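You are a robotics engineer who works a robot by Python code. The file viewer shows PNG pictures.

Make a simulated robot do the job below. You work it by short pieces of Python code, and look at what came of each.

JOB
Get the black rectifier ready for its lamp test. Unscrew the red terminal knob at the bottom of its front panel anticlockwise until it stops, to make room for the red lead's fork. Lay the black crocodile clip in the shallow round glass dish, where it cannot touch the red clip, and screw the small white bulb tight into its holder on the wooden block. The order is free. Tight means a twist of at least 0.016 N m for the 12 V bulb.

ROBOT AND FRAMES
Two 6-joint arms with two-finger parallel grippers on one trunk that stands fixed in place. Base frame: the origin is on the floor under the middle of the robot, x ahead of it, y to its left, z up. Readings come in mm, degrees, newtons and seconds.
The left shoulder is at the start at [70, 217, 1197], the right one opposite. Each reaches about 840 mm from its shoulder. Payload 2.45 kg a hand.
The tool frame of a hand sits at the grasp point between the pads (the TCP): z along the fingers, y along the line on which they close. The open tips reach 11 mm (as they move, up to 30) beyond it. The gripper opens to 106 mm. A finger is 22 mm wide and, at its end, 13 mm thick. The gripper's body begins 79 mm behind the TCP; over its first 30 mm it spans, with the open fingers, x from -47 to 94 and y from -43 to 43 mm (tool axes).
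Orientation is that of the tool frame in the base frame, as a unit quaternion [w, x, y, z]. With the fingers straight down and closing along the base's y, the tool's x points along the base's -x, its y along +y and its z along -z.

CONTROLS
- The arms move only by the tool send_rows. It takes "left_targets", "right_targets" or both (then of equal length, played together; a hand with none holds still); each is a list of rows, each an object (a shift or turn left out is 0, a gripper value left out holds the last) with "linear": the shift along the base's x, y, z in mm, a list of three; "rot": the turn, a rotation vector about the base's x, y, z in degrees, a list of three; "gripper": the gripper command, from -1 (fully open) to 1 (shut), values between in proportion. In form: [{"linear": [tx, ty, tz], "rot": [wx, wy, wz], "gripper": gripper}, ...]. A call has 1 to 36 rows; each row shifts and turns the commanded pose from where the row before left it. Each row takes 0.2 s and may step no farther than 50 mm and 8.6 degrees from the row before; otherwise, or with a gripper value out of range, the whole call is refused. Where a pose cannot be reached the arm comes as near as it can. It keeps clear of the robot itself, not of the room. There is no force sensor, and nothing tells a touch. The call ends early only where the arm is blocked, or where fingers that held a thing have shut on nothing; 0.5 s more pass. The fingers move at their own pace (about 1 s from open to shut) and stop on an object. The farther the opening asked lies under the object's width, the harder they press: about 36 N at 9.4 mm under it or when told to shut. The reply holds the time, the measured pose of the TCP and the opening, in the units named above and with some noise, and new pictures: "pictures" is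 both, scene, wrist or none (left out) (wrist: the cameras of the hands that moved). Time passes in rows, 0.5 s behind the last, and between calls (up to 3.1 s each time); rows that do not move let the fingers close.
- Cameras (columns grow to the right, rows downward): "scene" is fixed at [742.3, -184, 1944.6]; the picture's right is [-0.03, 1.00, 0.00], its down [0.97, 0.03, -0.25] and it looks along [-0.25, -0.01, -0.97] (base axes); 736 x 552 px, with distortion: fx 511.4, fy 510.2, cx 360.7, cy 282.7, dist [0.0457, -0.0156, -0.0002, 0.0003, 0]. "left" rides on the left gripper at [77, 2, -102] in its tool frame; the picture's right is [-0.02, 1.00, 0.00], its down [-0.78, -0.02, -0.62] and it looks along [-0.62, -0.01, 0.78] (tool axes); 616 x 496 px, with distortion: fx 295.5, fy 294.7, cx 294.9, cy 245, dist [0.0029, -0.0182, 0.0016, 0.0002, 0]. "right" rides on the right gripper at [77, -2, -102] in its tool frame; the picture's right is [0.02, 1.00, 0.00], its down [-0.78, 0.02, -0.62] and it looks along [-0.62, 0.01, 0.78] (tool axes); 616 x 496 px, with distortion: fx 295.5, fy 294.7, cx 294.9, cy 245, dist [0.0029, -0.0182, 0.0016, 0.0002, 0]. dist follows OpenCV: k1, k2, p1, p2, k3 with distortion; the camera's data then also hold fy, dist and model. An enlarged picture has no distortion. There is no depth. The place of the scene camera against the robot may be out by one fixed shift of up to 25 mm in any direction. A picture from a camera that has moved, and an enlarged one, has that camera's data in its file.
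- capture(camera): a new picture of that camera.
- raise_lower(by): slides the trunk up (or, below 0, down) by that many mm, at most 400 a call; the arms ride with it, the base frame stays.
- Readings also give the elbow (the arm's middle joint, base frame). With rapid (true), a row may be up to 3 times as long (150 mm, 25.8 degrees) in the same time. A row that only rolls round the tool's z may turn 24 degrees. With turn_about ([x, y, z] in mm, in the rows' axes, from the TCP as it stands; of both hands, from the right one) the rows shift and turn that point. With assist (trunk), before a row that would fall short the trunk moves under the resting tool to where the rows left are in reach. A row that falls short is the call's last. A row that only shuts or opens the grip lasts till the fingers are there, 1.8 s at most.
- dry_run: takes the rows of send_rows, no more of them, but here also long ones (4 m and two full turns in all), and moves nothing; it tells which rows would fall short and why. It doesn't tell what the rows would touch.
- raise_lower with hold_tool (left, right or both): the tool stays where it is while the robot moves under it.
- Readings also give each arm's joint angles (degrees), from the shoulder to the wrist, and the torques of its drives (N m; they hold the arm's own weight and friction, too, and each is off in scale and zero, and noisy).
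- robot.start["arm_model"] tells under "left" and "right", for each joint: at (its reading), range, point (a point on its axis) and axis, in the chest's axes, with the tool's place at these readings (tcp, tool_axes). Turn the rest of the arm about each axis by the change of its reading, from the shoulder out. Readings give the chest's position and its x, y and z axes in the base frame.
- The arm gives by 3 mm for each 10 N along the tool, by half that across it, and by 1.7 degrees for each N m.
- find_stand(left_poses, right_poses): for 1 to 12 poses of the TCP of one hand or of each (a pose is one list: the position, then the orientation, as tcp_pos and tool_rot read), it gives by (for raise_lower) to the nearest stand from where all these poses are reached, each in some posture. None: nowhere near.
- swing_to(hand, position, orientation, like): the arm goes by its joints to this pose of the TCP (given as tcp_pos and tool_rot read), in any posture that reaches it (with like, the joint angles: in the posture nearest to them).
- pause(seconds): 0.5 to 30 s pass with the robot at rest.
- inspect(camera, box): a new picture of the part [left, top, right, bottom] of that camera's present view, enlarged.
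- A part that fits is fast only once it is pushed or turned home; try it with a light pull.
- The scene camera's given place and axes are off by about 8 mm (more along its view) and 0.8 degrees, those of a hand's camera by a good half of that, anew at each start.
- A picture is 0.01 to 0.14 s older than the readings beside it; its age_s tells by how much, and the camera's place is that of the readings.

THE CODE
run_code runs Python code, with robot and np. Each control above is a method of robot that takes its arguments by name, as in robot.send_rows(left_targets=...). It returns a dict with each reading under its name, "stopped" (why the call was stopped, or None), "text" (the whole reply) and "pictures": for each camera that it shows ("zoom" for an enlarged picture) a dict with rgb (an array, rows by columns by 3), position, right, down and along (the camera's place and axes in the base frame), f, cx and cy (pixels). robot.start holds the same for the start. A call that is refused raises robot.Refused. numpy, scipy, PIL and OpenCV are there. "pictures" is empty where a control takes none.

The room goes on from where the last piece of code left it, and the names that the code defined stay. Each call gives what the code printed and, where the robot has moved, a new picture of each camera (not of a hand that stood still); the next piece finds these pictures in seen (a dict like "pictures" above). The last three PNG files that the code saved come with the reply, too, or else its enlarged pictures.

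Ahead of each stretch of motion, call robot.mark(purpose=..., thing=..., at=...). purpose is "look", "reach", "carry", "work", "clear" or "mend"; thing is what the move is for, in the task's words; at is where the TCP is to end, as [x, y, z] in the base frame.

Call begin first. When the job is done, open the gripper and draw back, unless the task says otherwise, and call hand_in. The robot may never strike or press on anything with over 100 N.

Request:
begin()

```text
The code runs in /workdir/runs/start0.
clock: 0.0
left_tcp_pos: [401.1, 337.3, 1098.0]
left_tool_rot: [0.0, 0.0, 1.0, 0.0]
left_finger_gap: 105.9
left_joint angles: [-0.6, 135.4, 0.0, 118.1, 131.6, -69.8, 20.6]
left_joint torques: [8.89, 7.91, 0.09, -4.92, -0.03, 0.02, 0.03]
left_elbow: [100.4, 424.5, 1406.4]
right_tcp_pos: [394.6, -430.7, 1099.7]
right_tool_rot: [-0.001, 0.0, 1.0, 0.0]
right_finger_gap: 106.2
right_joint angles: [14.6, 99.8, 0.0, 109.9, 104.1, -100.4, 19.9]
right_joint torques: [7.56, 13.29, 0.84, -2.6, 0.05, -0.2, -0.19]
right_elbow: [86.7, -511.1, 1255.4]
trunk travel left (down, up): [-669.0, 271.0]
chest position: [2.4, -0.2, 1196.6]
chest axes: [[1.0, 0.0002, -0.002], [-0.0002, 1.0, 0.0004], [0.002, -0.0004, 1.0]]
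at 0 s; pictures: scene, right, left
```

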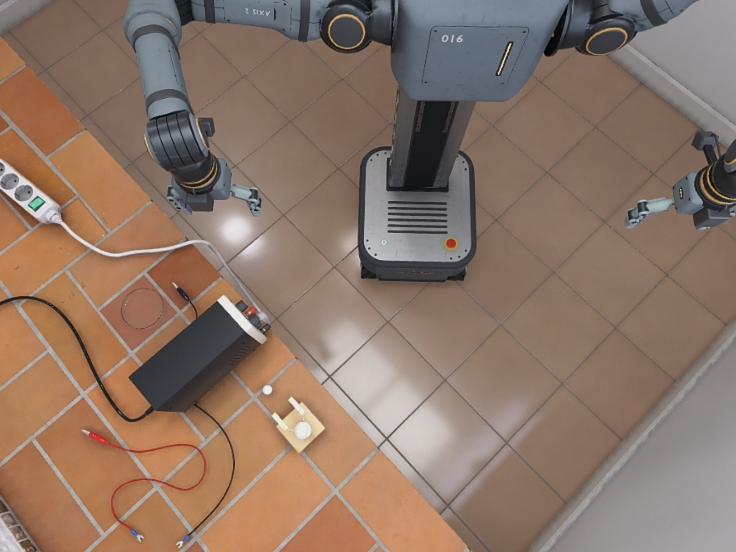

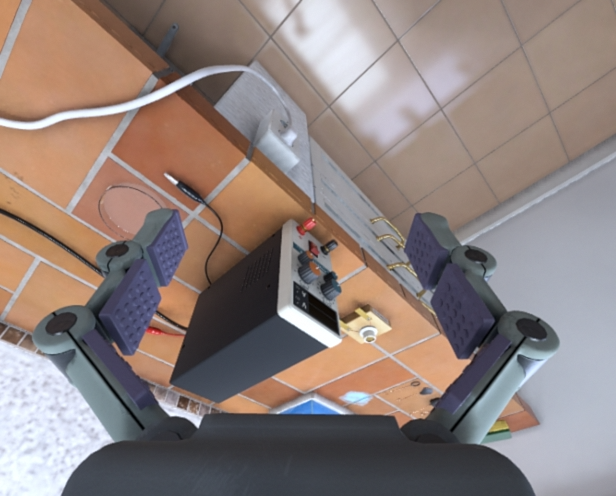

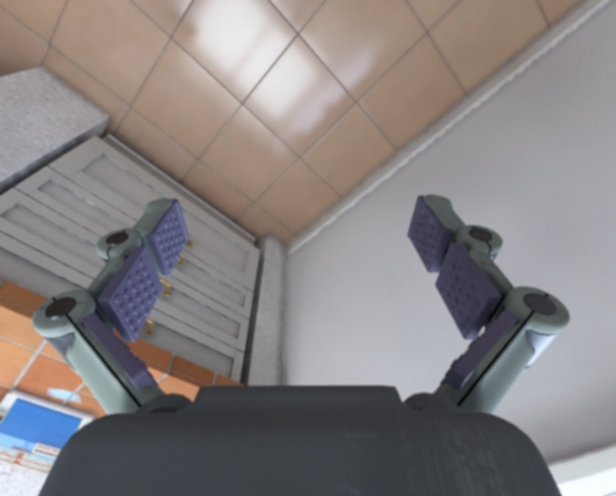

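```python
import json
print(robot.start.keys())
print(robot.start["arm_model"])
for k,v in robot.start["pictures"].items():
    print(k,{a:b for a,b in v.items() if a!='rgb'})
z1=robot.inspect(camera="scene",box=[200,270,320,360])
z2=robot.inspect(camera="scene",box=[240,370,360,460])
z3=robot.inspect(camera="scene",box=[100,260,220,350])
```

```text
dict_keys(['stopped', 'text', 'clock', 'left_tcp_pos', 'left_tool_rot', 'left_finger_gap', 'left_joint angles', 'left_joint torques', 'left_elbow', 'right_tcp_pos', 'right_tool_rot', 'right_finger_gap', 'right_joint angles', 'right_joint torques', 'right_elbow', 'trunk travel left (down, up)', 'chest position', 'chest axes', 'pictures', 'arm_model'])
{'left': {'at': [-0.57, 135.38, 0.0, 118.14, 131.55, -69.77, 20.64], 'range': [[-66.0, 170.0], [-23.0, 147.0], [0.0, 0.0], [2.0, 144.0], [-164.0, 164.0], [-115.0, 55.0], [-172.0, 172.0]], 'point': [[67.6, 148.2, 0.5], [67.6, 217.2, 0.5], [68.1, 279.9, 64.0], [98.9, 426.3, 212.0], [203.7, 410.4, 195.1], [396.4, 337.8, 120.0], [396.6, 337.7, 65.0]], 'axis': [[0.0, -1.0, 0.0004], [1.0, 0.0, -0.008], [0.0, 0.0, 0.0], [-0.0056, 0.7115, -0.7027], [-0.8791, 0.3314, 0.3426], [-0.353, -0.9356, -0.0005], [-0.0033, 0.0007, 1.0]], 'slides': [False, False, False, False, False, False, False], 'tcp': [397.1, 337.6, -97.0], 'tool_axes': [[-1.0, 0.0006, -0.0033], [0.0006, 1.0, -0.0007], [0.0033, -0.0007, -1.0]]}, 'right': {'at': [14.61, 99.77, 0.0, 109.89, 104.1, -100.39, 19.92], 'range': [[-66.0, 170.0], [-23.0, 147.0], [0.0, 0.0], [2.0, 144.0], [-164.0, 164.0], [-115.0, 55.0], [-172.0, 172.0]], 'point': [[67.6, -147.2, 0.6], [67.6, -216.2, 0.7], [63.7, -304.2, 15.4], [83.4, -509.5, 57.1], [187.2, -502.3, 83.2], [389.8, -428.7, 123.3], [390.0, -428.8, 68.3]], 'axis': [[0.0, -1.0, 0.0004], [-0.9672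, -0.0001, -0.2542], [0.0, 0.0, 0.0], [-0.2505, 0.17, 0.9531], [0.9241, 0.3354, 0.1831], [0.3408, -0.9401, 0.0016], [0.0031, -0.0006, -1.0]], 'slides': [False, False, False, False, False, False, False], 'tcp': [390.5, -428.9, -93.7], 'tool_axes': [[-1.0, -0.0002, -0.0031], [-0.0002, 1.0, -0.0006], [0.0031, -0.0006, -1.0]]}}
scene {'position': array([ 742.3, -184. , 1944.6]), 'right': array([-0.0273,  0.9996,  0.    ]), 'down': array([ 0.9687,  0.0264, -0.2467]), 'along': array([-0.2466, -0.0067, -0.9691]), 'f': 511.4, 'cx': 360.7, 'cy': 282.7, 'fy': 510.2, 'dist': array([ 0.0457, -0.0156, -0.0002,  0.0003,  0.    ]), 'model': 'radial', 'age_s': 0.099}
right {'position': array([ 317.8, -430.7, 1202.3]), 'right': array([-2.080e-02,  9.998e-01, -6.000e-04]), 'down': array([0.7839, 0.0167, 0.6207]), 'along': array([ 0.6205,  0.0125, -0.7841]), 'f': 295.5, 'cx': 294.9, 'cy': 245.0, 'fy': 294.7, 'dist': array([ 0.0029, -0.0182,  0.0016,  0.0002,  0.    ]), 'model': 'radial', 'age_s': 0.108}
left {'position': array([ 323.3,  337.1, 1199. ]), 'right': array([ 2.090e-02,  9.998e-01, -2.000e-04]), 'down': array([ 0.7829, -0.0162,  0.6221]), 'along': array([ 0.6219, -0.0131, -0.7829]), 'f': 295.5, 'cx': 294.9, 'cy': 245.0, 'fy': 294.7, 'dist': array([ 0.0029, -0.0182,  0.0016,  0.0002,  0.    ]), 'model': 'radial', 'age_s': 0.081}
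at 0 s; pictures: 002_zoom.png, 003_zoom.png, 004_zoom.png
```

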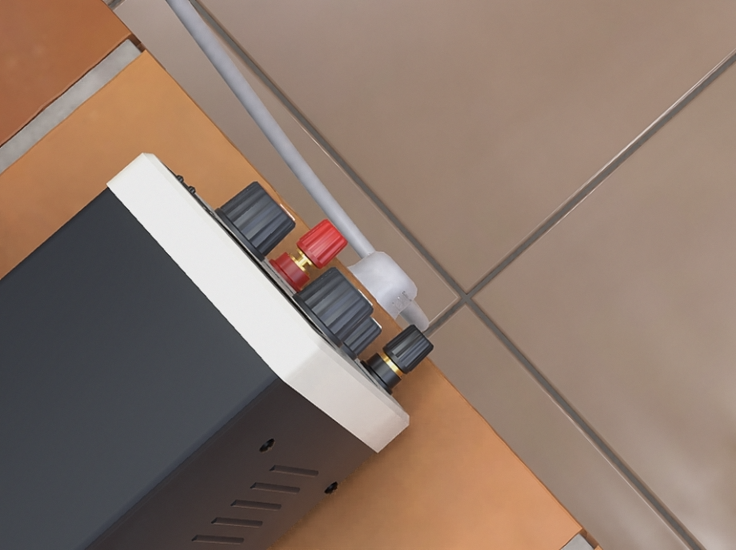

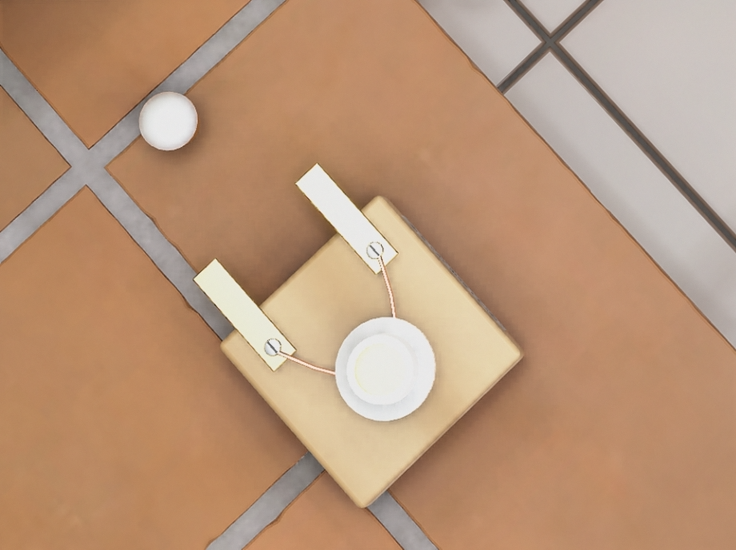

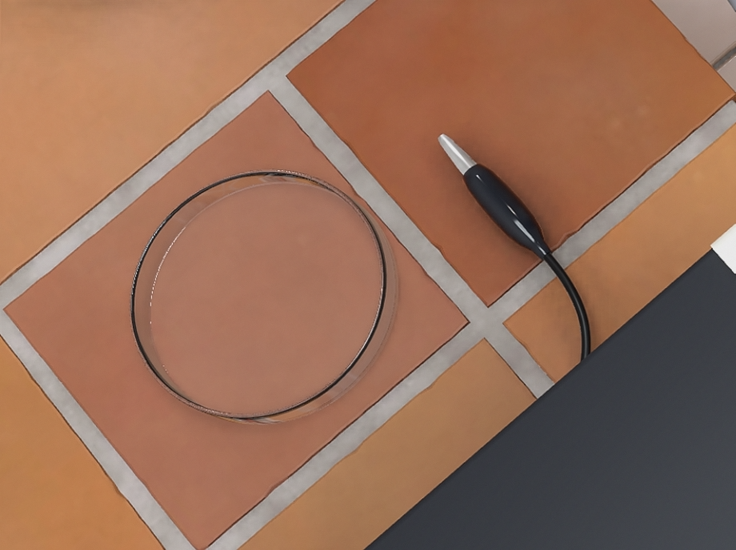

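```python
print({a:b for a,b in z1['pictures']['zoom'].items() if a!='rgb'})
r1=robot.inspect(camera="right",box=[265,200,365,300])
r2=robot.inspect(camera="right",box=[320,285,410,365])
r3=robot.inspect(camera="right",box=[90,150,240,270])
```

```text
{'position': array([ 742.3, -184. , 1944.6]), 'right': array([-0.0273,  0.9996,  0.    ]), 'down': array([ 0.9687,  0.0264, -0.2467]), 'along': array([-0.2466, -0.0067, -0.9691]), 'f': 3122.2, 'cx': 980.5, 'cy': 77.7, 'age_s': 0.099}
at 0 s; pictures: 005_zoom.png, 006_zoom.png, 007_zoom.png
```

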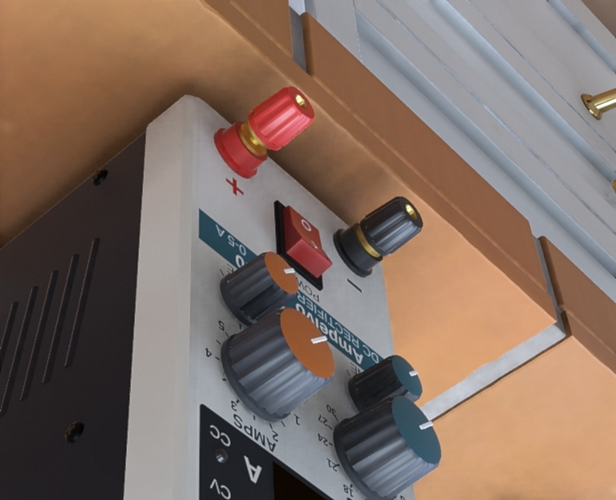

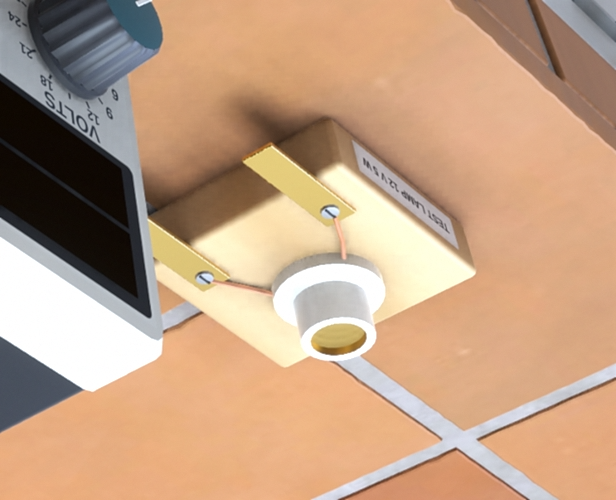

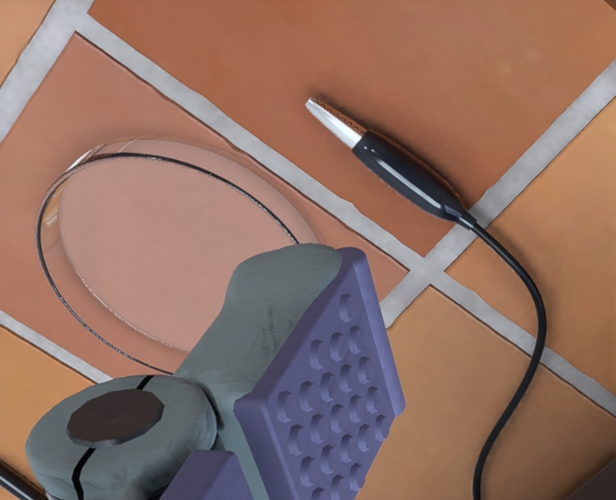

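```python
import cv2
from scipy.spatial.transform import Rotation as Rot
from PIL import Image
np.set_printoptions(precision=2,suppress=True,linewidth=150)
def Z(r): return r['pictures']['zoom']
def ray(c,u,v):
    x=(u-c['cx'])/c['f']; y=(v-c['cy'])/c.get('fy',c['f'])
    if 'dist' in c and c['dist'] is not None:
        K=np.array([[c['f'],0,c['cx']],[0,c.get('fy',c['f']),c['cy']],[0,0,1]])
        x,y=cv2.undistortPoints(np.array([[[u,v]]],float),K,np.array(c['dist'],float))[0,0]
    d=np.array(c['along'])+x*np.array(c['right'])+y*np.array(c['down'])
    return np.array(c['position'],float),d/np.linalg.norm(d)
def onz(c,u,v,z):
    p,d=ray(c,u,v); return p+d*(z-p[2])/d[2]
def tri(*obs):
    A=np.zeros((3,3));b=np.zeros(3);rs=[]
    for c,u,v in obs:
        p,d=ray(c,u,v);M=np.eye(3)-np.outer(d,d);A+=M;b+=M@p;rs.append((p,M))
    X=np.linalg.solve(A,b)
    return X,[round(float(np.linalg.norm(M@(X-p))),2) for p,M in rs]
def proj(c,X):
    d=np.array(X,float)-c['position']
    x=d@c['right']/(d@c['along']);y=d@c['down']/(d@c['along'])
    if 'dist' in c and c['dist'] is not None:
        k1,k2,p1,p2,k3=c['dist'];r2=x*x+y*y;s=1+k1*r2+k2*r2*r2
        x,y=x*s+2*p1*x*y+p2*(r2+2*x*x),y*s+p1*(r2+2*y*y)+2*p2*x*y
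    return np.array([c['cx']+c['f']*x,c['cy']+c.get('fy',c['f'])*y])
Z1,Z2,Z3,R1,R2,R3=map(Z,(z1,z2,z3,r1,r2,r3))
S0=robot.start['pictures']['scene'];RR0=robot.start['pictures']['right']
for n,o in dict(
 cliptip=[(Z3,441,136),(R3,308,101)],
 cliptail=[(Z3,548,256),(R3,474,226)],
 cross=[(Z3,486,322),(R3,426,271)],
 tilec=[(Z3,268,91),(R3,76,32)],
 screw1=[(Z2,375,250),(R2,330,213)],
 screw2=[(Z2,273,347),(R2,204,278)],
 holdertop=[(Z2,381,369),(R2,338,338)],
 blockc=[(Z2,523,355),(R2,476,271)],
 blockc2=[(Z2,363,508),(R2,286,367)],
 strip1=[(Z2,317,164),(R2,272,144)],
 strip1b=[(Z2,296,183),(R2,244,160)],
 redtip=[(Z1,337,231),(R1,301,102)],
 blacktip=[(Z1,422,335),(R1,411,211)],
 edgegrout=[(Z1,143,49),(R1,0,0)],
).items():
    print(n,*tri(*o))
```

```text
cliptip [ 477.94 -594.63  861.34] [5.56, 5.56]
cliptail [ 520.17 -550.94  863.17] [5.72, 5.72]
cross [ 543.07 -573.13  854.81] [5.69, 5.69]
tilec [ 461.21 -663.6   850.82] [5.22, 5.22]
screw1 [ 738.96 -298.82  878.5 ] [5.67, 5.67]
screw2 [ 770.8  -330.09  877.74] [5.97, 5.97]
holdertop [ 776.03 -293.02  893.63] [5.73, 5.73]
blockc [ 770.81 -249.26  873.9 ] [5.48, 5.48]
blockc2 [ 820.   -297.98  874.56] [6.26, 6.26]
strip1 [ 711.79 -319.41  876.97] [6.01, 6.01]
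strip1b [ 718.24 -326.02  877.25] [5.91, 5.91]
redtip [ 531.41 -407.38  883.24] [5.52, 5.52]
blacktip [ 566.64 -375.24  883.34] [5.73, 5.73]
edgegrout [ 479.41 -473.88  920.98] [1.32, 1.32]
at 0 s; pictures: none, as the robot has not moved
```

```python
G1=Z(robot.inspect(camera="scene",box=[155,150,275,240]))
G2=Z(robot.inspect(camera="scene",box=[616,160,736,250]))
B0=Z(robot.inspect(camera="scene",box=[248,375,288,405]))
```

```text
at 0 s; pictures: 008_zoom.png, 009_zoom.png, 010_zoom.png
```

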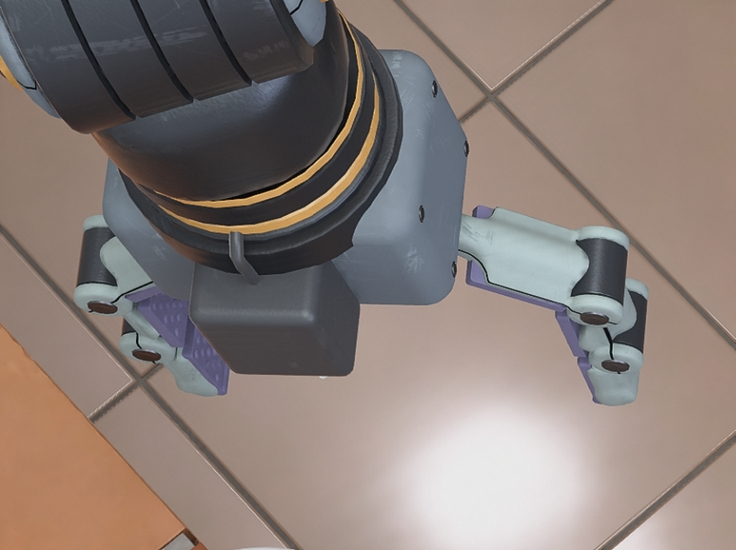

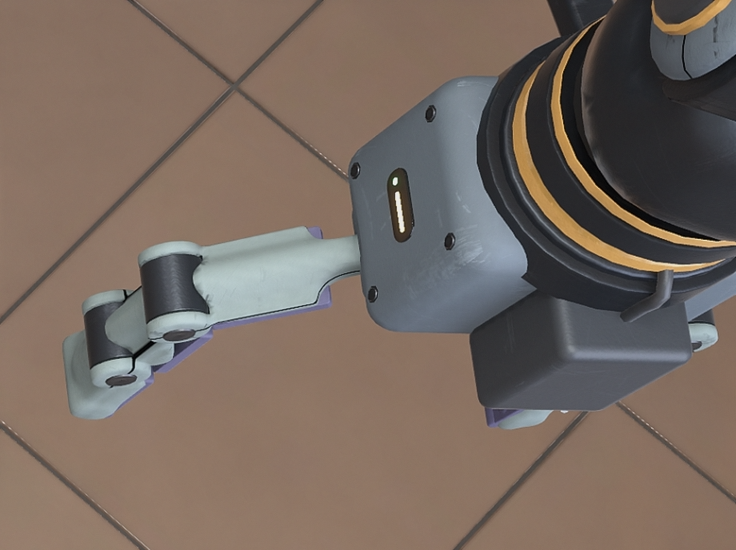

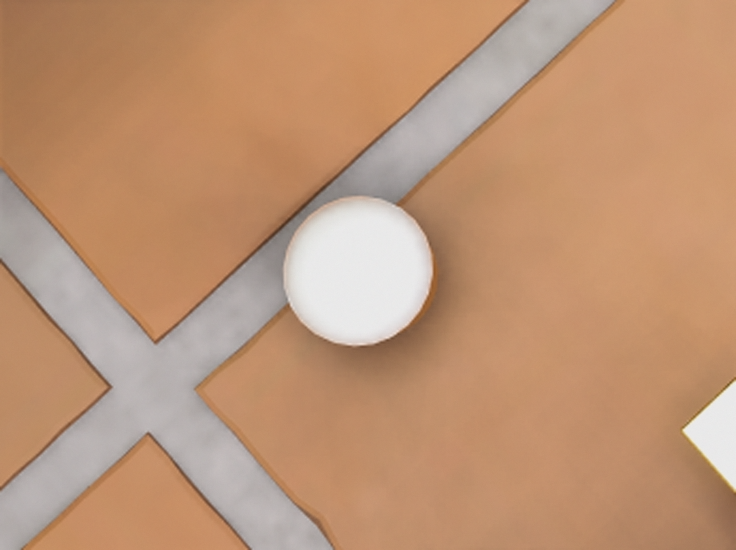

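```python
def Rq(q): return Rot.from_quat([q[1],q[2],q[3],q[0]]).as_matrix()
st=robot.start
for h,G in (('right',G1),('left',G2)):
    p=np.array(st[h+'_tcp_pos']);R=Rq(st[h+'_tool_rot'])
    for sx in(-11,11):
        for sy in (-53,53):
            X=p+R@[sx,sy,11]
            print(h,sx,sy,X,proj(G,X),proj(st['pictures'][h],X))
F1=Z(robot.inspect(camera="right",box=[20,190,230,360]))
F2=Z(robot.inspect(camera="right",box=[380,190,590,360]))
L1=Z(robot.inspect(camera="left",box=[0,260,200,420]))
```

```text
right -11 -53 [ 405.58 -483.7  1088.68] [260.37 389.63] [181.71 239.71]
right -11 53 [ 405.58 -377.7  1088.68] [622.62 398.89] [399.9  243.36]
right 11 -53 [ 383.58 -483.7  1088.72] [268.24 319.52] [170.85 199.93]
right 11 53 [ 383.58 -377.7  1088.72] [628.37 328.67] [411.88 204.35]
left -11 -53 [ 412.1  284.3 1087. ] [111.22 415.82] [190.15 246.5 ]
left -11 53 [ 412.1  390.3 1087. ] [479.92 425.27] [409.35 242.97]
left 11 -53 [ 390.1  284.3 1087. ] [103.49 344.39] [178.14 207.63]
left 11 53 [ 390.1  390.3 1087. ] [469.99 353.72] [420.4  203.29]
at 0 s; pictures: 011_zoom.png, 012_zoom.png, 013_zoom.png
```

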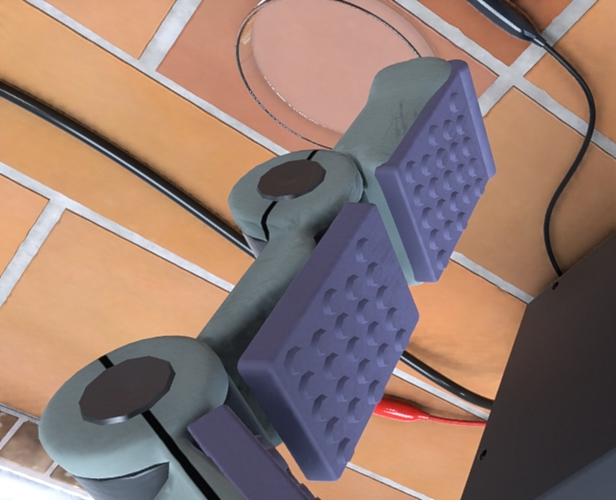

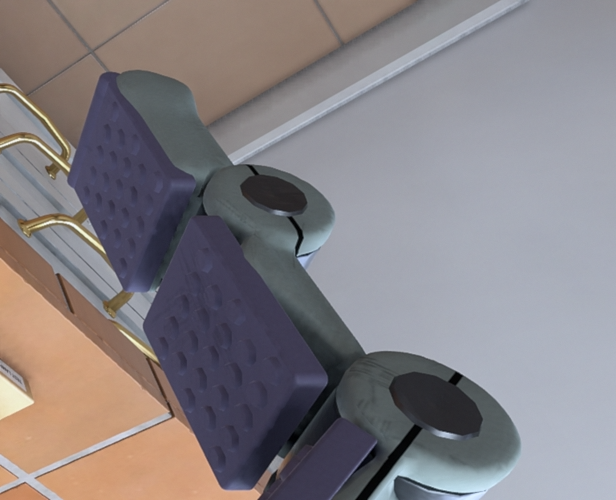

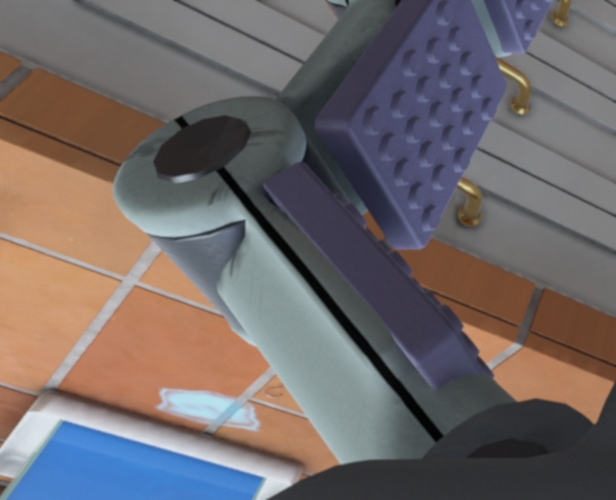

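```python
from scipy.optimize import least_squares
AM=st['arm_model']
def fk(h,q,chest=(2.4,-0.2,1196.6),allp=False):
    m=AM[h];R=np.eye(3);t=np.zeros(3);P=[]
    for i in range(7):
        p=np.array(m['point'][i]);P.append(R@p+t+chest)
        if i==2: continue
        a=np.array(m['axis'][i]);a=a/np.linalg.norm(a)
        Ri=Rot.from_rotvec(a*np.radians(q[i]-m['at'][i])).as_matrix()
        t=t+R@(p-Ri@p);R=R@Ri
    X=R@np.array(m['tcp'])+t+chest;T=R@np.array(m['tool_axes']).T
    return (X,T,P) if allp else (X,T)
IDX=[0,1,3,4,5,6]
def ik(h,X,T,q0,cz=1196.6):
    m=AM[h];lo=np.array(m['range'])[IDX,0];hi=np.array(m['range'])[IDX,1]
    def f(v):
        q=np.zeros(7);q[IDX]=v;x,t=fk(h,q,(2.4,-0.2,cz))
        return np.r_[x-X,Rot.from_matrix(t@T.T).as_rotvec()*200]
    r=least_squares(f,np.clip(np.array(q0,float)[IDX],lo+.01,hi-.01),bounds=(lo,hi))
    q=np.zeros(7);q[IDX]=r.x
    return q,np.linalg.norm(r.fun)
print(fk('right',st['right_joint angles']))
A1=Z(robot.inspect(camera="scene",box=[60,220,340,430]))
A2=Z(robot.inspect(camera="scene",box=[60,342,340,552]))
A3=Z(robot.inspect(camera="right",box=[150,40,450,282]))
```

```text
(array([ 392.8 , -429.16, 1102.94]), array([[-1., -0.,  0.],
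       [-0.,  1., -0.],
       [-0., -0., -1.]]))
at 0 s; pictures: 014_zoom.png, 015_zoom.png, 016_zoom.png
```

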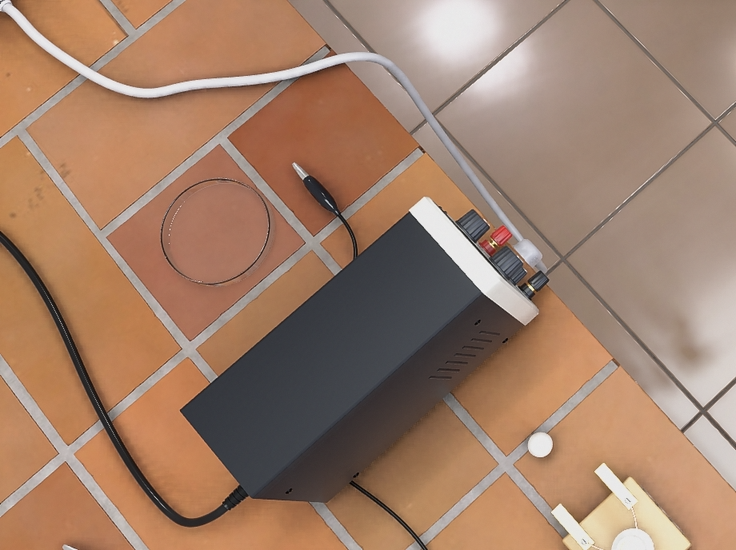

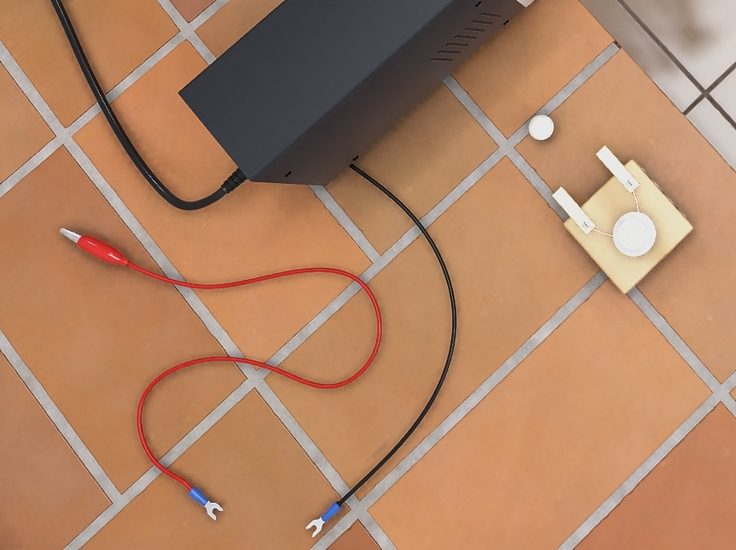

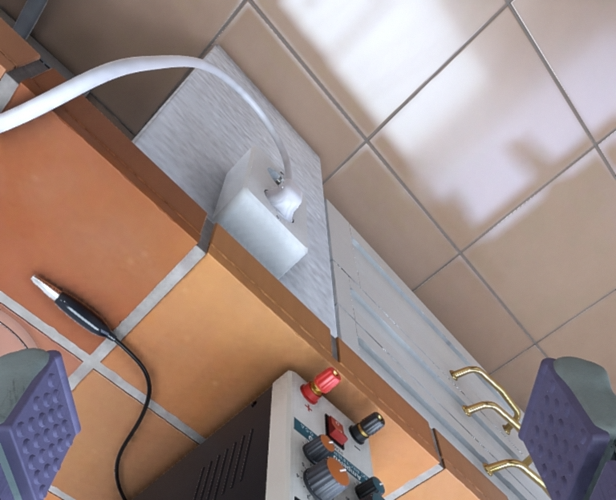

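```python
LL0=st['pictures']['left']
L2=Z(robot.inspect(camera="left",box=[150,0,450,242]))
L3=Z(robot.inspect(camera="left",box=[20,180,230,350]))
L4=Z(robot.inspect(camera="left",box=[380,180,590,350]))
for n,c,pts in (('A3',A3,[(367,139),(459,252),(593,143),(508,3)]),('Z1',Z1,[(465,297)]),('A1',A1,[(433,114),(564,259),(716,122),(703,409)]),('G1',G1,[(492,94),(141,380)]),('Z2',Z2,[(550,42)]),('G2',G2,[(236,86)]),('L',LL0,[(297,35),(241,103),(358,101),(301,157),(172,37),(427,32)]),('S',S0,[(389,321),(386,440),(445,380),(448,260),(507,322),(442,500),(505,443),(565,385)])):
    for p in pts: print(n,p,onz(c,*p,0))
```

```text
A3 (367, 139) [ 592.12 -296.61    0.  ]
A3 (459, 252) [805.82 -84.93   0.  ]
A3 (593, 143) [590.2  124.99   0.  ]
A3 (508, 3) [380.57 -84.32   0.  ]
Z1 (465, 297) [ 399.18 -518.91    0.  ]
A1 (433, 114) [ 183.25 -729.83    0.  ]
A1 (564, 259) [ 399.59 -516.95    0.  ]
A1 (716, 122) [ 184.15 -301.94    0.  ]
A1 (703, 409) [ 611.27 -303.54    0.  ]
G1 (492, 94) [-241.34 -729.88    0.  ]
G1 (141, 380) [ -27.26 -944.74    0.  ]
Z2 (550, 42) [ 614.27 -303.21    0.  ]
G2 (236, 86) [-244.78  985.82    0.  ]
L (297, 35) [382.17 342.53   0.  ]
L (241, 103) [588.54 128.97   0.  ]
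L (358, 101) [590.73 567.16   0.  ]
L (301, 157) [803.74 352.42   0.  ]
L (172, 37) [376.74 -74.71   0.  ]
L (427, 32) [380.31 773.     0.  ]
S (389, 321) [396.9  -84.42   0.  ]
S (386, 440) [834.41 -89.78   0.  ]
S (445, 380) [614.34 127.23   0.  ]
S (448, 260) [145.04 145.8    0.  ]
S (507, 322) [387.95 367.33   0.  ]
S (442, 500) [1028.95  109.43    0.  ]
S (505, 443) [831.26 339.15  -0.  ]
S (565, 385) [618.57 569.36   0.  ]
at 0 s; pictures: 017_zoom.png, 018_zoom.png, 019_zoom.png
```

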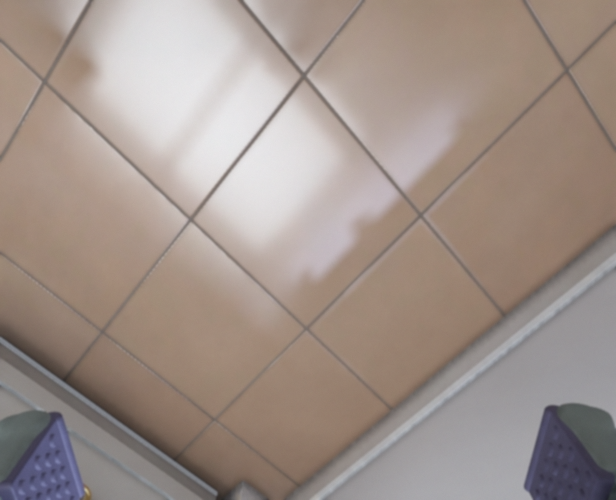

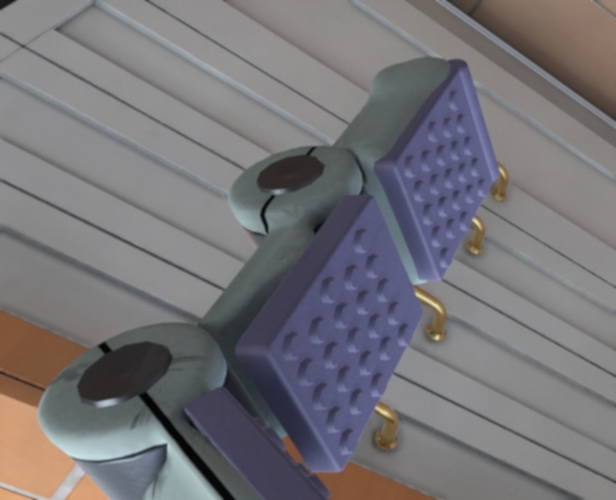

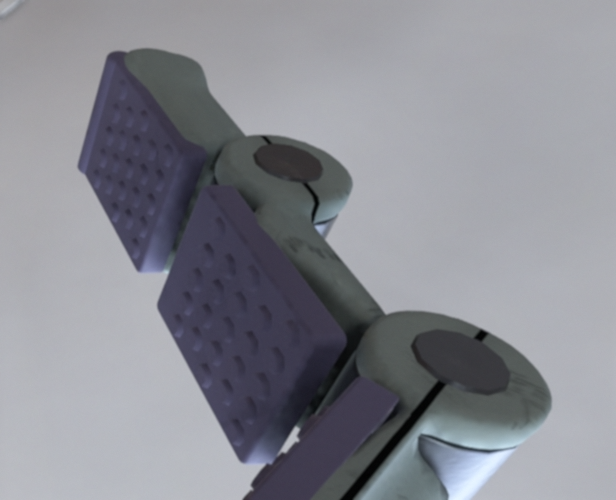

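```python
A4=Z(robot.inspect(camera="scene",box=[310,290,590,500]))
```

```text
at 0 s; pictures: 020_zoom.png
```

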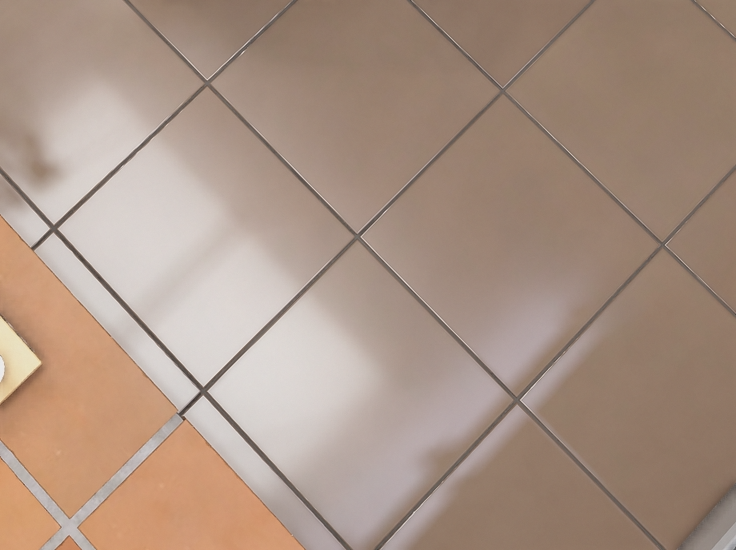

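```python
CAL={k:np.zeros(6) for k in('scene','right','left')}
def fix(c,k,cal=None):
    v=(cal or CAL)[k]
    M=np.array([c['right'],c['down'],c['along']],float).T
    U,_,Vt=np.linalg.svd(M);M=U@Vt
    M2=M@Rot.from_rotvec(np.radians(v[3:])).as_matrix()
    d={a:b for a,b in c.items()}
    d.update(position=np.array(c['position'])+M@v[:3],right=M2[:,0],down=M2[:,1],along=M2[:,2])
    return d
OBS=[] # (name,kind,pic,u,v,sigma_px)
def add(n,*o):
    for k,c,u,v in o: OBS.append((n,k,c,u,v))
s,r,l='scene','right','left'
add('cliptip',(s,Z3,441,136),(r,R3,308,101))
add('cliptail',(s,Z3,548,256),(r,R3,474,226))
add('T_cross',(s,Z3,486,322),(r,R3,426,271))
add('T_tilec',(s,Z3,268,91),(r,R3,76,32))
add('screw1',(s,Z2,375,250),(r,R2,330,213))
add('screw2',(s,Z2,273,347),(r,R2,204,278))
add('holdertop',(s,Z2,381,369),(r,R2,338,338))
add('strip1',(s,Z2,317,164),(r,R2,272,144))
add('strip1b',(s,Z2,296,183),(r,R2,244,160))
add('redtip',(s,Z1,337,231),(r,R1,301,102))
add('blacktip',(s,Z1,422,335),(r,R1,411,211))
add('T_cross2',(s,A4,69,526),(r,R2,460,440))
add('F_a',(s,A4,207,82),(r,A3,508,3),(l,L2,45,80))
add('F_b',(s,A4,54,228),(r,A3,367,139))
add('F_c',(s,A4,357,236),(r,A3,593,143),(l,L2,191,219))
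add('F_d',(s,A4,203,391),(r,A3,459,252),(l,L2,105,331))
add('F_e',(s,A4,503,91),(l,L2,304,75))
add('F_f',(s,A4,517,400),(l,L2,307,328))
add('F_g',(s,A4,663,244),(l,L2,421,215))
# tool-fixed features: (feature, hand, signx, signy, kind, pic, u, v)
TF=[('tip',r,1,-1,r,F1,465,62),('tip',r,-1,-1,r,F1,495,172),('tip',r,1,1,r,F2,104,72),('tip',r,-1,1,r,F2,68,183),
('tip',l,1,-1,l,L3,465,61),('tip',l,-1,-1,l,L3,499,172),('tip',l,1,1,l,L4,110,53),('tip',l,-1,1,l,L4,78,167),
('d1',r,1,-1,r,F1,291,179),('d1',r,1,1,r,F2,274,194),('d2',r,1,-1,r,F1,127,388),('d2',r,1,1,r,F2,436,404),
('d1',l,1,-1,l,L3,290,173),('d1',l,1,1,l,L4,289,161),('d2',l,1,-1,l,L3,123,372),('d2',l,1,1,l,L4,462,360),
('d1',r,-1,-1,s,G1,145,356),('d1',r,-1,1,s,G1,615,366),('d2',r,-1,-1,s,G1,102,308),('d2',r,-1,1,s,G1,594,319),
('d1',l,-1,-1,s,G2,121,381),('d2',l,-1,-1,s,G2,179,336),
('tip',r,-1,-1,s,G1,226,394),('tip',l,-1,1,s,G2,488,426)]
def BA(verbose=True):
    names=sorted({o[0] for o in OBS});ni={n:i for i,n in enumerate(names)}
    X0=[tri(*[(fix(o[2],o[1]),o[3],o[4]) for o in OBS if o[0]==n])[0] for n in names]
    x0=np.r_[CAL[s],CAL[r],CAL[l],10.5,53,11,13,65,-15,13,65,-45,np.ravel(X0)]
    pics={}
    for o in OBS: pics[id(o[2])]=(o[2],o[1])
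    for o in TF: pics[id(o[5])]=(o[5],o[4])
    def f(x):
        cal={s:x[:6],r:x[6:12],l:x[12:18]};tf=dict(tip=x[18:21],d1=x[21:24],d2=x[24:27]);X=x[27:].reshape(-1,3)
        C={i:fix(c,k,cal) for i,(c,k) in pics.items()}
        e=[]
        for n,k,c,u,v in OBS:
            cc=C[id(c)];dist=np.linalg.norm(X[ni[n]]-cc['position'])
            sg=np.sqrt(1.2**2+(c['f']*(0.0004 if k==s else 0.001))**2+(0 if k==s else c['f']*0.25/dist)**2)
            e+=list((proj(cc,X[ni[n]])-(u,v))/sg)
        for ft,h,sx,sy,k,c,u,v in TF:
            P=np.array(st[h+'_tcp_pos'])+Rq(st[h+'_tool_rot'])@(tf[ft]*[sx,sy,1])
            e+=list((proj(C[id(c)],P)-(u,v))/2.5)
        e+=list(x[:3]/15)+list(x[3:6]/0.6)+list(x[6:9]/3)+list(x[9:12]/0.35)+list(x[12:15]/3)+list(x[15:18]/0.35)
        e+=list((tf['tip']-[10.5,53,11])/[0.7,0.3,0.6])
        e+=[X[ni[n]][2]/1.0 for n in names if n.startswith('F_')]
        tz=[X[ni[n]][2] for n in names if n.startswith('T_')]
        e+=[(t-np.mean(tz))/0.7 for t in tz]
        return np.array(e)
    res=least_squares(f,x0,loss='soft_l1');x=res.x
    CAL.update({s:x[:6],r:x[6:12],l:x[12:18]})
    P={n:x[27:].reshape(-1,3)[i] for n,i in ni.items()}
    sd=np.sqrt(np.diag(np.linalg.inv(res.jac.T@res.jac)))
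    if verbose:
        print(CAL,x[18:27],'rms',np.sqrt(np.mean(res.fun**2)));print('sd',sd[:18])
        for n in names: print(n,P[n],sd[27:].reshape(-1,3)[ni[n]],[np.round(res.fun[2*i:2*i+2],1).tolist() for i,o in enumerate(OBS) if o[0]==n])
        print(np.round(res.fun[2*len(OBS):2*len(OBS)+2*len(TF)],1))
    return P
P=BA()
```

```text
{'scene': array([ 8.62,  9.43, 14.04,  0.77, -0.14,  0.07]), 'right': array([-2.38, -4.41, -1.6 , -0.21, -0.02,  0.09]), 'left': array([ 1.1 ,  3.66, -0.67, -0.01, -0.16, -0.29])} [ 10.92  52.97  10.93  11.61  65.73 -18.37  11.67  66.55 -50.41] rms 0.40802635614430177
sd [2.07 2.76 1.15 0.18 0.11 0.04 0.27 0.57 0.84 0.17 0.09 0.08 0.35 0.56 0.84 0.17 0.13 0.09]
F_a [379.88 -85.68  -0.03] [3.44 2.15 0.99] [[-0.0, 0.5], [0.4, -0.7], [-0.3, 0.3]]
F_b [ 593.26 -298.77   -0.05] [3.61 2.23 1.  ] [[0.1, -0.3], [-0.1, 0.4]]
F_c [593.56 127.63  -0.15] [3.55 2.37 1.01] [[-0.5, -0.1], [1.5, 1.1], [-0.3, -0.4]]
F_d [808.12 -85.11  -0.22] [3.69 2.25 1.03] [[0.3, -0.2], [0.6, 0.5], [-1.7, 0.3]]
F_e [380.76 342.42   0.04] [3.53 2.44 1.  ] [[-0.4, -0.1], [0.5, 0.1]]
F_f [808.58 343.2   -0.01] [3.75 2.36 0.99] [[-0.1, -0.1], [0.2, 0.3]]
F_g [594.13 557.34   0.11] [3.68 2.71 1.  ] [[-0.5, 0.4], [0.7, -0.4]]
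T_cross [ 536.08 -567.89  858.3 ] [0.98 0.94 1.44] [[-0.0, -0.2], [0.0, 0.2]]
T_cross2 [ 880.08 -223.17  858.66] [1.51 0.87 1.53] [[0.3, 0.2], [-0.3, -0.3]]
T_tilec [ 454.76 -654.83  858.32] [0.94 1.31 1.48] [[0.7, 0.1], [-0.6, 0.2]]
blacktip [ 561.75 -372.61  881.83] [0.91 0.56 1.31] [[0.3, -0.1], [-0.3, 0.1]]
cliptail [ 513.73 -546.31  865.67] [0.96 0.89 1.55] [[0.0, 0.0], [-0.0, 0.0]]
cliptip [ 471.62 -588.63  865.77] [0.94 1.07 1.66] [[0.3, 0.1], [-0.3, 0.0]]
holdertop [ 769.14 -290.99  894.4 ] [1.02 0.6  1.52] [[-0.2, 0.1], [0.3, -0.1]]
redtip [ 526.49 -404.68  881.66] [0.89 0.56 1.32] [[-0.2, 0.0], [0.1, -0.0]]
screw1 [ 732.47 -296.73  879.05] [1.02 0.59 1.47] [[-0.2, 0.1], [0.2, -0.1]]
screw2 [ 763.58 -327.83  878.74] [1.06 0.61 1.54] [[-0.1, 0.0], [0.1, -0.0]]
strip1 [ 705.6  -317.18  877.25] [1.01 0.6  1.44] [[0.3, -0.1], [-0.4, 0.1]]
strip1b [ 711.89 -323.74  877.62] [1.02 0.58 1.44] [[0.1, -0.0], [-0.1, 0.0]]
[ 0.2 -0.2 -0.1 -0.3 -0.6  0.9 -0.1 -0.8 -0.2 -0.1 -0.1  0.7 -0.1 -0.1  0.3  0.   0.1 -0.3  0.1 -0.   0.1  0.3  0.3 -0.2 -0.1 -0.   0.   0.1  0.2
 -0.1 -0.  -0.1  0.  -0.3 -0.1  0.1 -0.4 -0.  -0.1  0.2  0.  -0.2  0.1 -0.2 -0.6  0.2  0.2  0.2]
at 0 s; pictures: none, as the robot has not moved
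```

```python
def fs(c): return fix(c,s)
def fr(c): return fix(c,r)
def fl(c): return fix(c,l)
ZT=858.4
# dish rim fit
def fitcircle(obs,x0):
    def f(x):
        return [np.linalg.norm(onz(c,u,v,x[2])[:2]-x[:2])-x[3] for c,u,v in obs]
    q=least_squares(f,x0);return q.x,np.round(q.fun,1)
o=[(fs(Z3),*p) for p in[(133,305),(270,172),(385,280),(240,418),(170,211),(340,375)]]+[(fr(R3),*p) for p in[(38,225),(120,155),(240,187),(297,242),(90,330),(165,371)]]
print('dish',fitcircle(o,[530,-650,873,45]))
print('bulb',[onz(fs(Z2),168,121,z) for z in (868,878,888)], 59/Z2['f']*np.linalg.norm(onz(fs(Z2),168,121,880)-fs(Z2)['position']))
print('rect top corners')
for a,b in (((181,411),(170,383)),((409,209),(277,313)),((251,498),(217,402))):
    print(tri((fs(A1),*a),(fr(RR0),*b)))
print('front top',tri((fs(Z1),149,153),(fr(RR0),293,305)),tri((fs(Z1),326,340),(fr(R2),161,343)))
print('edge',[onz(fs(c),u,v,ZT) for c,u,v in((Z1,148,50),(Z1,578,530),(Z2,416,0),(Z2,735,349),(A4,302,549))])
print('block',[onz(fs(Z2),u,v,877) for u,v in((380,195),(524,355),(363,509),(220,347))])
print('holder r',[(onz(fs(Z2),u,v,894.4)) for u,v in((347,369),(416,369))],[(onz(fr(R2),u,v,894.4)) for u,v in((300,338),(376,338),(311,338),(366,338))])
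print('clip',[onz(fs(Z3),u,v,864) for u,v in((441,136),(470,171),(548,256),(488,214),(513,193))])
print('red base',tri((fs(Z1),287,276),(fr(R1),236,154)),'black base',tri((fs(Z1),378,376),(fr(R1),354,252)))
print('plug',tri((fs(Z1),372,255),(fr(A3),288,183)))
print('lead',[onz(fr(RR0),u,v,860) for u,v in((206,204),(221,228),(207,265),(211,286))],onz(fs(A2),352,165,860))
```

```text
dish (array([ 530.44, -642.85,  871.58,   43.33]), array([-0.3, -0.5,  0.2,  0.6,  1.2, -0.7, -0.8, -0.2,  0.3,  0.1,  0.1, -0.1]))
bulb [array([ 692.71, -368.79,  868.  ]), array([ 693.23, -366.97,  878.  ]), array([ 693.75, -365.15,  888.  ])] 20.041663557320554
rect top corners
(array([ 684.73, -583.63, 1018.39]), [0.19, 0.19])
(array([ 542.21, -445.24, 1019.12]), [0.73, 0.73])
(array([ 739.8 , -531.43, 1016.66]), [1.16, 1.16])
front top (array([ 532.63, -431.9 , 1017.81]), [1.25, 1.25]) (array([ 588.38, -376.84, 1016.9 ]), [1.29, 1.29])
edge [array([ 457.56, -482.29,  858.4 ]), array([ 623.66, -318.92,  858.4 ]), array([ 650.03, -289.84,  858.4 ]), array([ 760.45, -179.2 ,  858.4 ]), array([891.18, -50.9 , 858.4 ])]
block [array([ 714.97, -296.22,  877.  ]), array([ 763.9 , -247.01,  877.  ]), array([ 812.39, -296.14,  877.  ]), array([ 764.04, -345.11,  877.  ])]
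holder r [array([ 769.39, -301.64,  894.4 ]), array([ 768.81, -279.8 ,  894.4 ])] [array([ 769.46, -301.96,  894.4 ]), array([ 769.05, -280.32,  894.4 ]), array([ 769.4 , -298.83,  894.4 ]), array([ 769.1 , -283.17,  894.4 ])]
clip [array([ 471.12, -589.52,  864.  ]), array([ 483.55, -577.77,  864.  ]), array([ 513.36, -546.91,  864.  ]), array([ 498.88, -569.62,  864.  ]), array([ 491.1 , -561.74,  864.  ])]
red base (array([ 542.83, -420.71,  882.29]), [0.44, 0.44]) black base (array([ 576.33, -386.78,  882.02]), [0.19, 0.19])
plug (array([ 483.86, -440.54,  636.55]), [2.25, 2.25])
lead [array([ 517.54, -547.28,  860.  ]), array([ 556.39, -532.67,  860.  ]), array([ 627.73, -564.11,  860.  ]), array([ 674.95, -565.28,  860.  ])] [ 724.58 -513.9   860.  ]
at 0 s; pictures: none, as the robot has not moved
```

```python
U=np.array([1,1,0])/2**.5;N=np.array([1,-1,0])/2**.5;EZ=np.array([0,0,1.])
def un(X): return np.array([X@U,X@N,X[2]])
def xy(u,n,z): return u*U+n*N+z*EZ
def RV(ax,deg): return Rot.from_rotvec(np.array(ax,float)/np.linalg.norm(ax)*np.radians(deg)).as_matrix()
def quat(T):
    q=Rot.from_matrix(T).as_quat();return [q[3],q[0],q[1],q[2]]
TD=np.diag([-1.,1,-1])
Tclip=RV(EZ,45)@TD
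def Tb(az,th):
    # hand lies toward azimuth az from the thing, tilted th from vertical; camera underneath
    return RV(EZ,az-180)@RV([0,1,0],-th)@TD
def Tb2(az,th): return Tb(az,th)@RV(EZ,180)
def Tk(roll): return np.array([EZ,np.cross(N,EZ),N]).T@RV(EZ,roll)
for cz in (1130,1097):
    print('cz',cz)
    q=st['right_joint angles']
    q,e=ik(r,xy(-48,750,890),Tclip,q,cz);print('clip',q,round(e,1))
    for t in (4,6,8):
        T=RV(U,t)@Tclip
        if T[:,2]@N<0: T=RV(U,-t)@Tclip
        q,e=ik(r,xy(-78,830,863)-30*T[:,2],T,q,cz);print('dish',t,q,round(e,1))
    qd=q
    for nm,TT in(('under',Tb),('over',Tb2)):
      for th in (40,50):
        q=np.array(qd);q[6]=0 if nm=='under' else 150
        for az in (130,150,174,195,215):
            T=TT(az,th);q,e=ik(r,np.array([769,-291,908])-20*T[:,2],T,q,cz);print(nm,th,az,q,round(e,1),fk(r,q,(2.4,0,cz),1)[2][3])
    for q0 in (st['left_joint angles'],[40,0,0,40,0,0,0],[60,20,0,40,90,-30,0],[60,20,0,40,-90,-30,0],[130,40,0,40,-90,-30,0],[0,130,0,120,130,-30,0]):
        q,e=ik(l,xy(86,640,882),Tk(0),q0,cz);print('knob L',q,round(e,1),fk(l,q,(2.4,0,cz),1)[2][3])
    for q0 in (st['right_joint angles'],[0,0,0,100,90,-40,0],[0,0,0,100,-90,-40,0]):
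        q,e=ik(r,xy(86,640,882),Tk(0),q0,cz);print('knob R',q,round(e,1),fk(r,q,(2.4,0,cz),1)[2][3])
```

```text
cz 1130
clip [  39.41   50.21    0.     66.62   40.04 -112.85  -64.31] 0.0
dish 4 [ 63.45  45.09   0.    33.12  18.37 -99.11 -82.61] 0.0
dish 6 [ 58.06  46.36   0.    40.2   22.31 -99.78 -80.26] 0.0
dish 8 [ 53.57  47.62   0.    45.87  25.58 -99.67 -78.03] 0.0
under 40 130 [ 65.54  -4.27   0.    39.18 -33.41 -80.02  52.01] 0.0 [ 352.55 -194.   1035.3 ]
under 40 150 [ 54.94  -0.19   0.    59.13 -19.29 -78.85  27.81] 0.0 [ 330.87 -215.19  984.47]
under 40 174 [ 50.93   7.4    0.    66.07   3.5  -77.28   2.41] 0.0 [ 318.09 -254.5   968.14]
under 40 195 [ 53.25  13.71   0.    60.71  23.46 -77.19 -20.73] 0.0 [ 319.66 -286.7   981.91]
under 40 215 [ 62.3   17.05   0.    43.35  37.23 -78.83 -46.38] 0.0 [ 335.87 -303.44 1025.18]
under 50 130 [ 57.73  -6.94   0.    48.25 -44.03 -75.88  54.  ] 0.0 [ 335.82 -180.22  998.49]
under 50 150 [ 46.88  -2.09   0.    68.26 -26.07 -71.32  29.32] 0.0 [ 307.66 -205.31  949.48]
under 50 174 [ 42.4    7.87   0.    75.67   3.46 -68.39   3.6 ] 0.0 [ 291.02 -256.93  933.38]
under 50 195 [ 44.65  16.19   0.    69.93  29.92 -68.19 -20.48] 0.0 [ 292.26 -299.17  948.6 ]
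under 50 215 [ 53.92  20.16   0.    52.22  48.73 -72.75 -47.68] 0.0 [ 313.47 -318.76  990.56]
over 40 130 [ 52.2    3.83   0.    67.6  -12.64 -83.05 172.  ] 177.9 [ 323.07 -236.07  972.59]
over 40 150 [ 55.54   8.18   0.    58.93   2.36 -77.05 172.  ] 112.1 [ 329.89 -258.54  988.92]
over 40 174 [ 52.85   9.72   0.    62.47   9.79 -76.59 172.  ] 32.2 [ 321.95 -266.42  977.62]
over 40 195 [ 53.25  13.71   0.    60.71  23.46 -77.19 159.27] 0.0 [ 319.66 -286.7   981.91]
over 40 215 [ 62.3   17.05   0.    43.35  37.23 -78.83 133.62] 0.0 [ 335.87 -303.44 1025.18]
over 50 130 [ 44.14   0.62   0.    78.5  -19.7  -77.86 172.  ] 175.5 [ 298.84 -219.42  938.18]
over 50 150 [ 45.86   7.26   0.    71.51  -0.28 -69.85 172.  ] 112.7 [ 302.83 -253.81  946.81]
over 50 174 [ 43.96  10.92   0.    72.47  12.32 -67.38 172.  ] 34.4 [ 294.51 -272.56  941.32]
over 50 195 [ 44.65  16.19   0.    69.93  29.92 -68.19 159.52] 0.0 [ 292.26 -299.17  948.6 ]
over 50 215 [ 53.92  20.16   0.    52.22  48.73 -72.74 132.32] 0.0 [ 313.47 -318.76  990.56]
knob L [ 53.05 -23.     0.     2.   106.17 -62.62  44.29] 213.2 [306.96 100.88 989.97]
knob L [ 53.04 -23.     0.     2.   106.18 -62.62  44.29] 213.2 [306.96 100.88 989.97]
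knob L [ 53.04 -23.     0.     2.   106.18 -62.62  44.29] 213.2 [306.96 100.88 989.97]
knob L [  54.94  -23.      0.      2.06  -76.4    55.   -131.06] 217.4 [311.48 100.88 997.9 ]
knob L [-42.68 147.     0.   144.   -81.05 -59.62 -12.93] 479.8 [ 260.65  379.33 1294.22]
knob L [ 53.05 -23.     0.     2.   106.17 -62.62  44.29] 213.2 [306.96 100.88 989.97]
knob R [-62.19 147.     0.   123.84   6.43 -97.37 -13.27] 49.4 [ 304.44 -378.34 1221.42]
knob R [-11.66   6.7    0.   115.23 108.68  49.36  72.06] 0.0 [  39.86 -250.96  835.16]
knob R [ -11.66    6.68    0.    115.24  -71.33  -49.34 -107.96] 0.0 [  39.85 -250.83  835.15]
cz 1097
clip [  41.31   51.94    0.     68.66   41.76 -115.    -63.5 ] 6.5
dish 4 [  67.47   45.16    0.     33.36   15.9  -102.52  -83.25] 0.0
dish 6 [  62.14   46.43    0.     40.42   19.96 -103.32  -81.02] 0.0
dish 8 [  57.7    47.71    0.     46.09   23.36 -103.33  -78.86] 0.0
under 40 130 [ 68.16  -4.29   0.    40.18 -33.   -83.12  50.13] 0.0 [ 356.6  -193.87 1015.31]
under 40 150 [ 57.93  -0.19   0.    59.77 -19.09 -82.28  26.61] 0.0 [ 338.14 -215.18  965.29]
under 40 174 [ 54.06   7.45   0.    66.65   3.42 -80.99   2.24] 0.0 [ 326.58 -254.75  948.97]
under 40 195 [ 56.33  13.79   0.    61.34  23.03 -80.78 -19.92] 0.0 [ 327.19 -287.13  962.58]
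under 40 215 [ 65.1   17.15   0.    44.24  36.43 -82.07 -44.74] 0.0 [ 340.56 -303.94 1005.35]
under 50 130 [ 60.05  -7.02   0.    49.95 -43.33 -78.96  51.37] 0.0 [ 340.91 -179.77  976.4 ]
under 50 150 [ 49.69  -2.12   0.    69.5  -25.56 -75.    27.59] 0.0 [ 316.23 -205.16  928.32]
under 50 174 [ 45.39   7.99   0.    76.83   3.55 -72.52   3.42] 0.0 [ 300.94 -257.56  912.23]
under 50 195 [ 47.54  16.43   0.    71.15  29.43 -72.08 -19.16] 0.0 [ 300.89 -300.38  927.28]
under 50 215 [ 56.43  20.43   0.    53.79  47.76 -76.   -45.23] 0.0 [ 318.97 -320.08  968.63]
over 40 130 [ 53.04   1.27   0.    72.24 -19.46 -87.94 172.  ] 174.2 [ 325.81 -222.75  942.92]
over 40 150 [ 57.2    6.85   0.    62.54  -2.01 -82.01 172.  ] 110.9 [ 334.65 -251.66  963.02]
over 40 174 [ 56.     9.56   0.    63.11   8.85 -80.43 172.  ] 32.6 [ 330.11 -265.58  958.64]
over 40 195 [ 56.33  13.8    0.    61.34  23.03 -80.78 160.08] 0.0 [ 327.19 -287.14  962.58]
over 40 215 [ 65.1   17.15   0.    44.24  36.43 -82.07 135.26] 0.0 [ 340.56 -303.94 1005.36]
over 50 130 [ 46.07  -1.4    0.    81.06 -24.68 -81.91 172.  ] 170.8 [ 305.13 -208.9   913.03]
over 50 150 [ 48.08   5.5    0.    74.61  -5.41 -75.39 172.  ] 111.0 [ 310.53 -244.68  922.28]
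over 50 174 [ 47.06  10.78   0.    73.62  11.3  -71.78 172.  ] 35.3 [ 304.53 -271.86  920.67]
over 50 195 [ 47.54  16.43   0.    71.15  29.43 -72.08 160.84] 0.0 [ 300.89 -300.38  927.28]
over 50 215 [ 56.43  20.43   0.    53.78  47.76 -76.   134.77] 0.0 [ 318.97 -320.08  968.63]
knob L [ 56.7  -23.     0.     2.   104.73 -63.49  48.52] 220.9 [315.43 100.89 972.35]
knob L [ 56.7  -23.     0.     2.   104.73 -63.49  48.52] 220.9 [315.43 100.89 972.35]
knob L [ 56.7  -23.     0.     2.   104.72 -63.49  48.52] 220.9 [315.43 100.89 972.36]
knob L [  58.75  -23.      0.      2.    -77.97   55.   -126.55] 226.0 [319.76 100.89 981.23]
knob L [-39.16 147.     0.   144.   -81.98 -59.23  -9.56] 474.3 [ 250.24  379.34 1272.61]
knob L [ 56.7  -23.     0.     2.   104.73 -63.49  48.52] 220.9 [315.43 100.89 972.35]
knob R [-56.62 147.     0.   126.93   8.91 -97.48 -15.85] 41.6 [ 294.52 -378.33 1210.76]
knob R [-10.36   7.73   0.   119.97 114.18  51.87  64.96] 0.0 [  46.71 -256.28  802.22]
knob R [ -10.36    7.7     0.    119.97  -65.83  -51.85 -115.06] 0.0 [  46.7  -256.12  802.2 ]
at 0 s; pictures: none, as the robot has not moved
```

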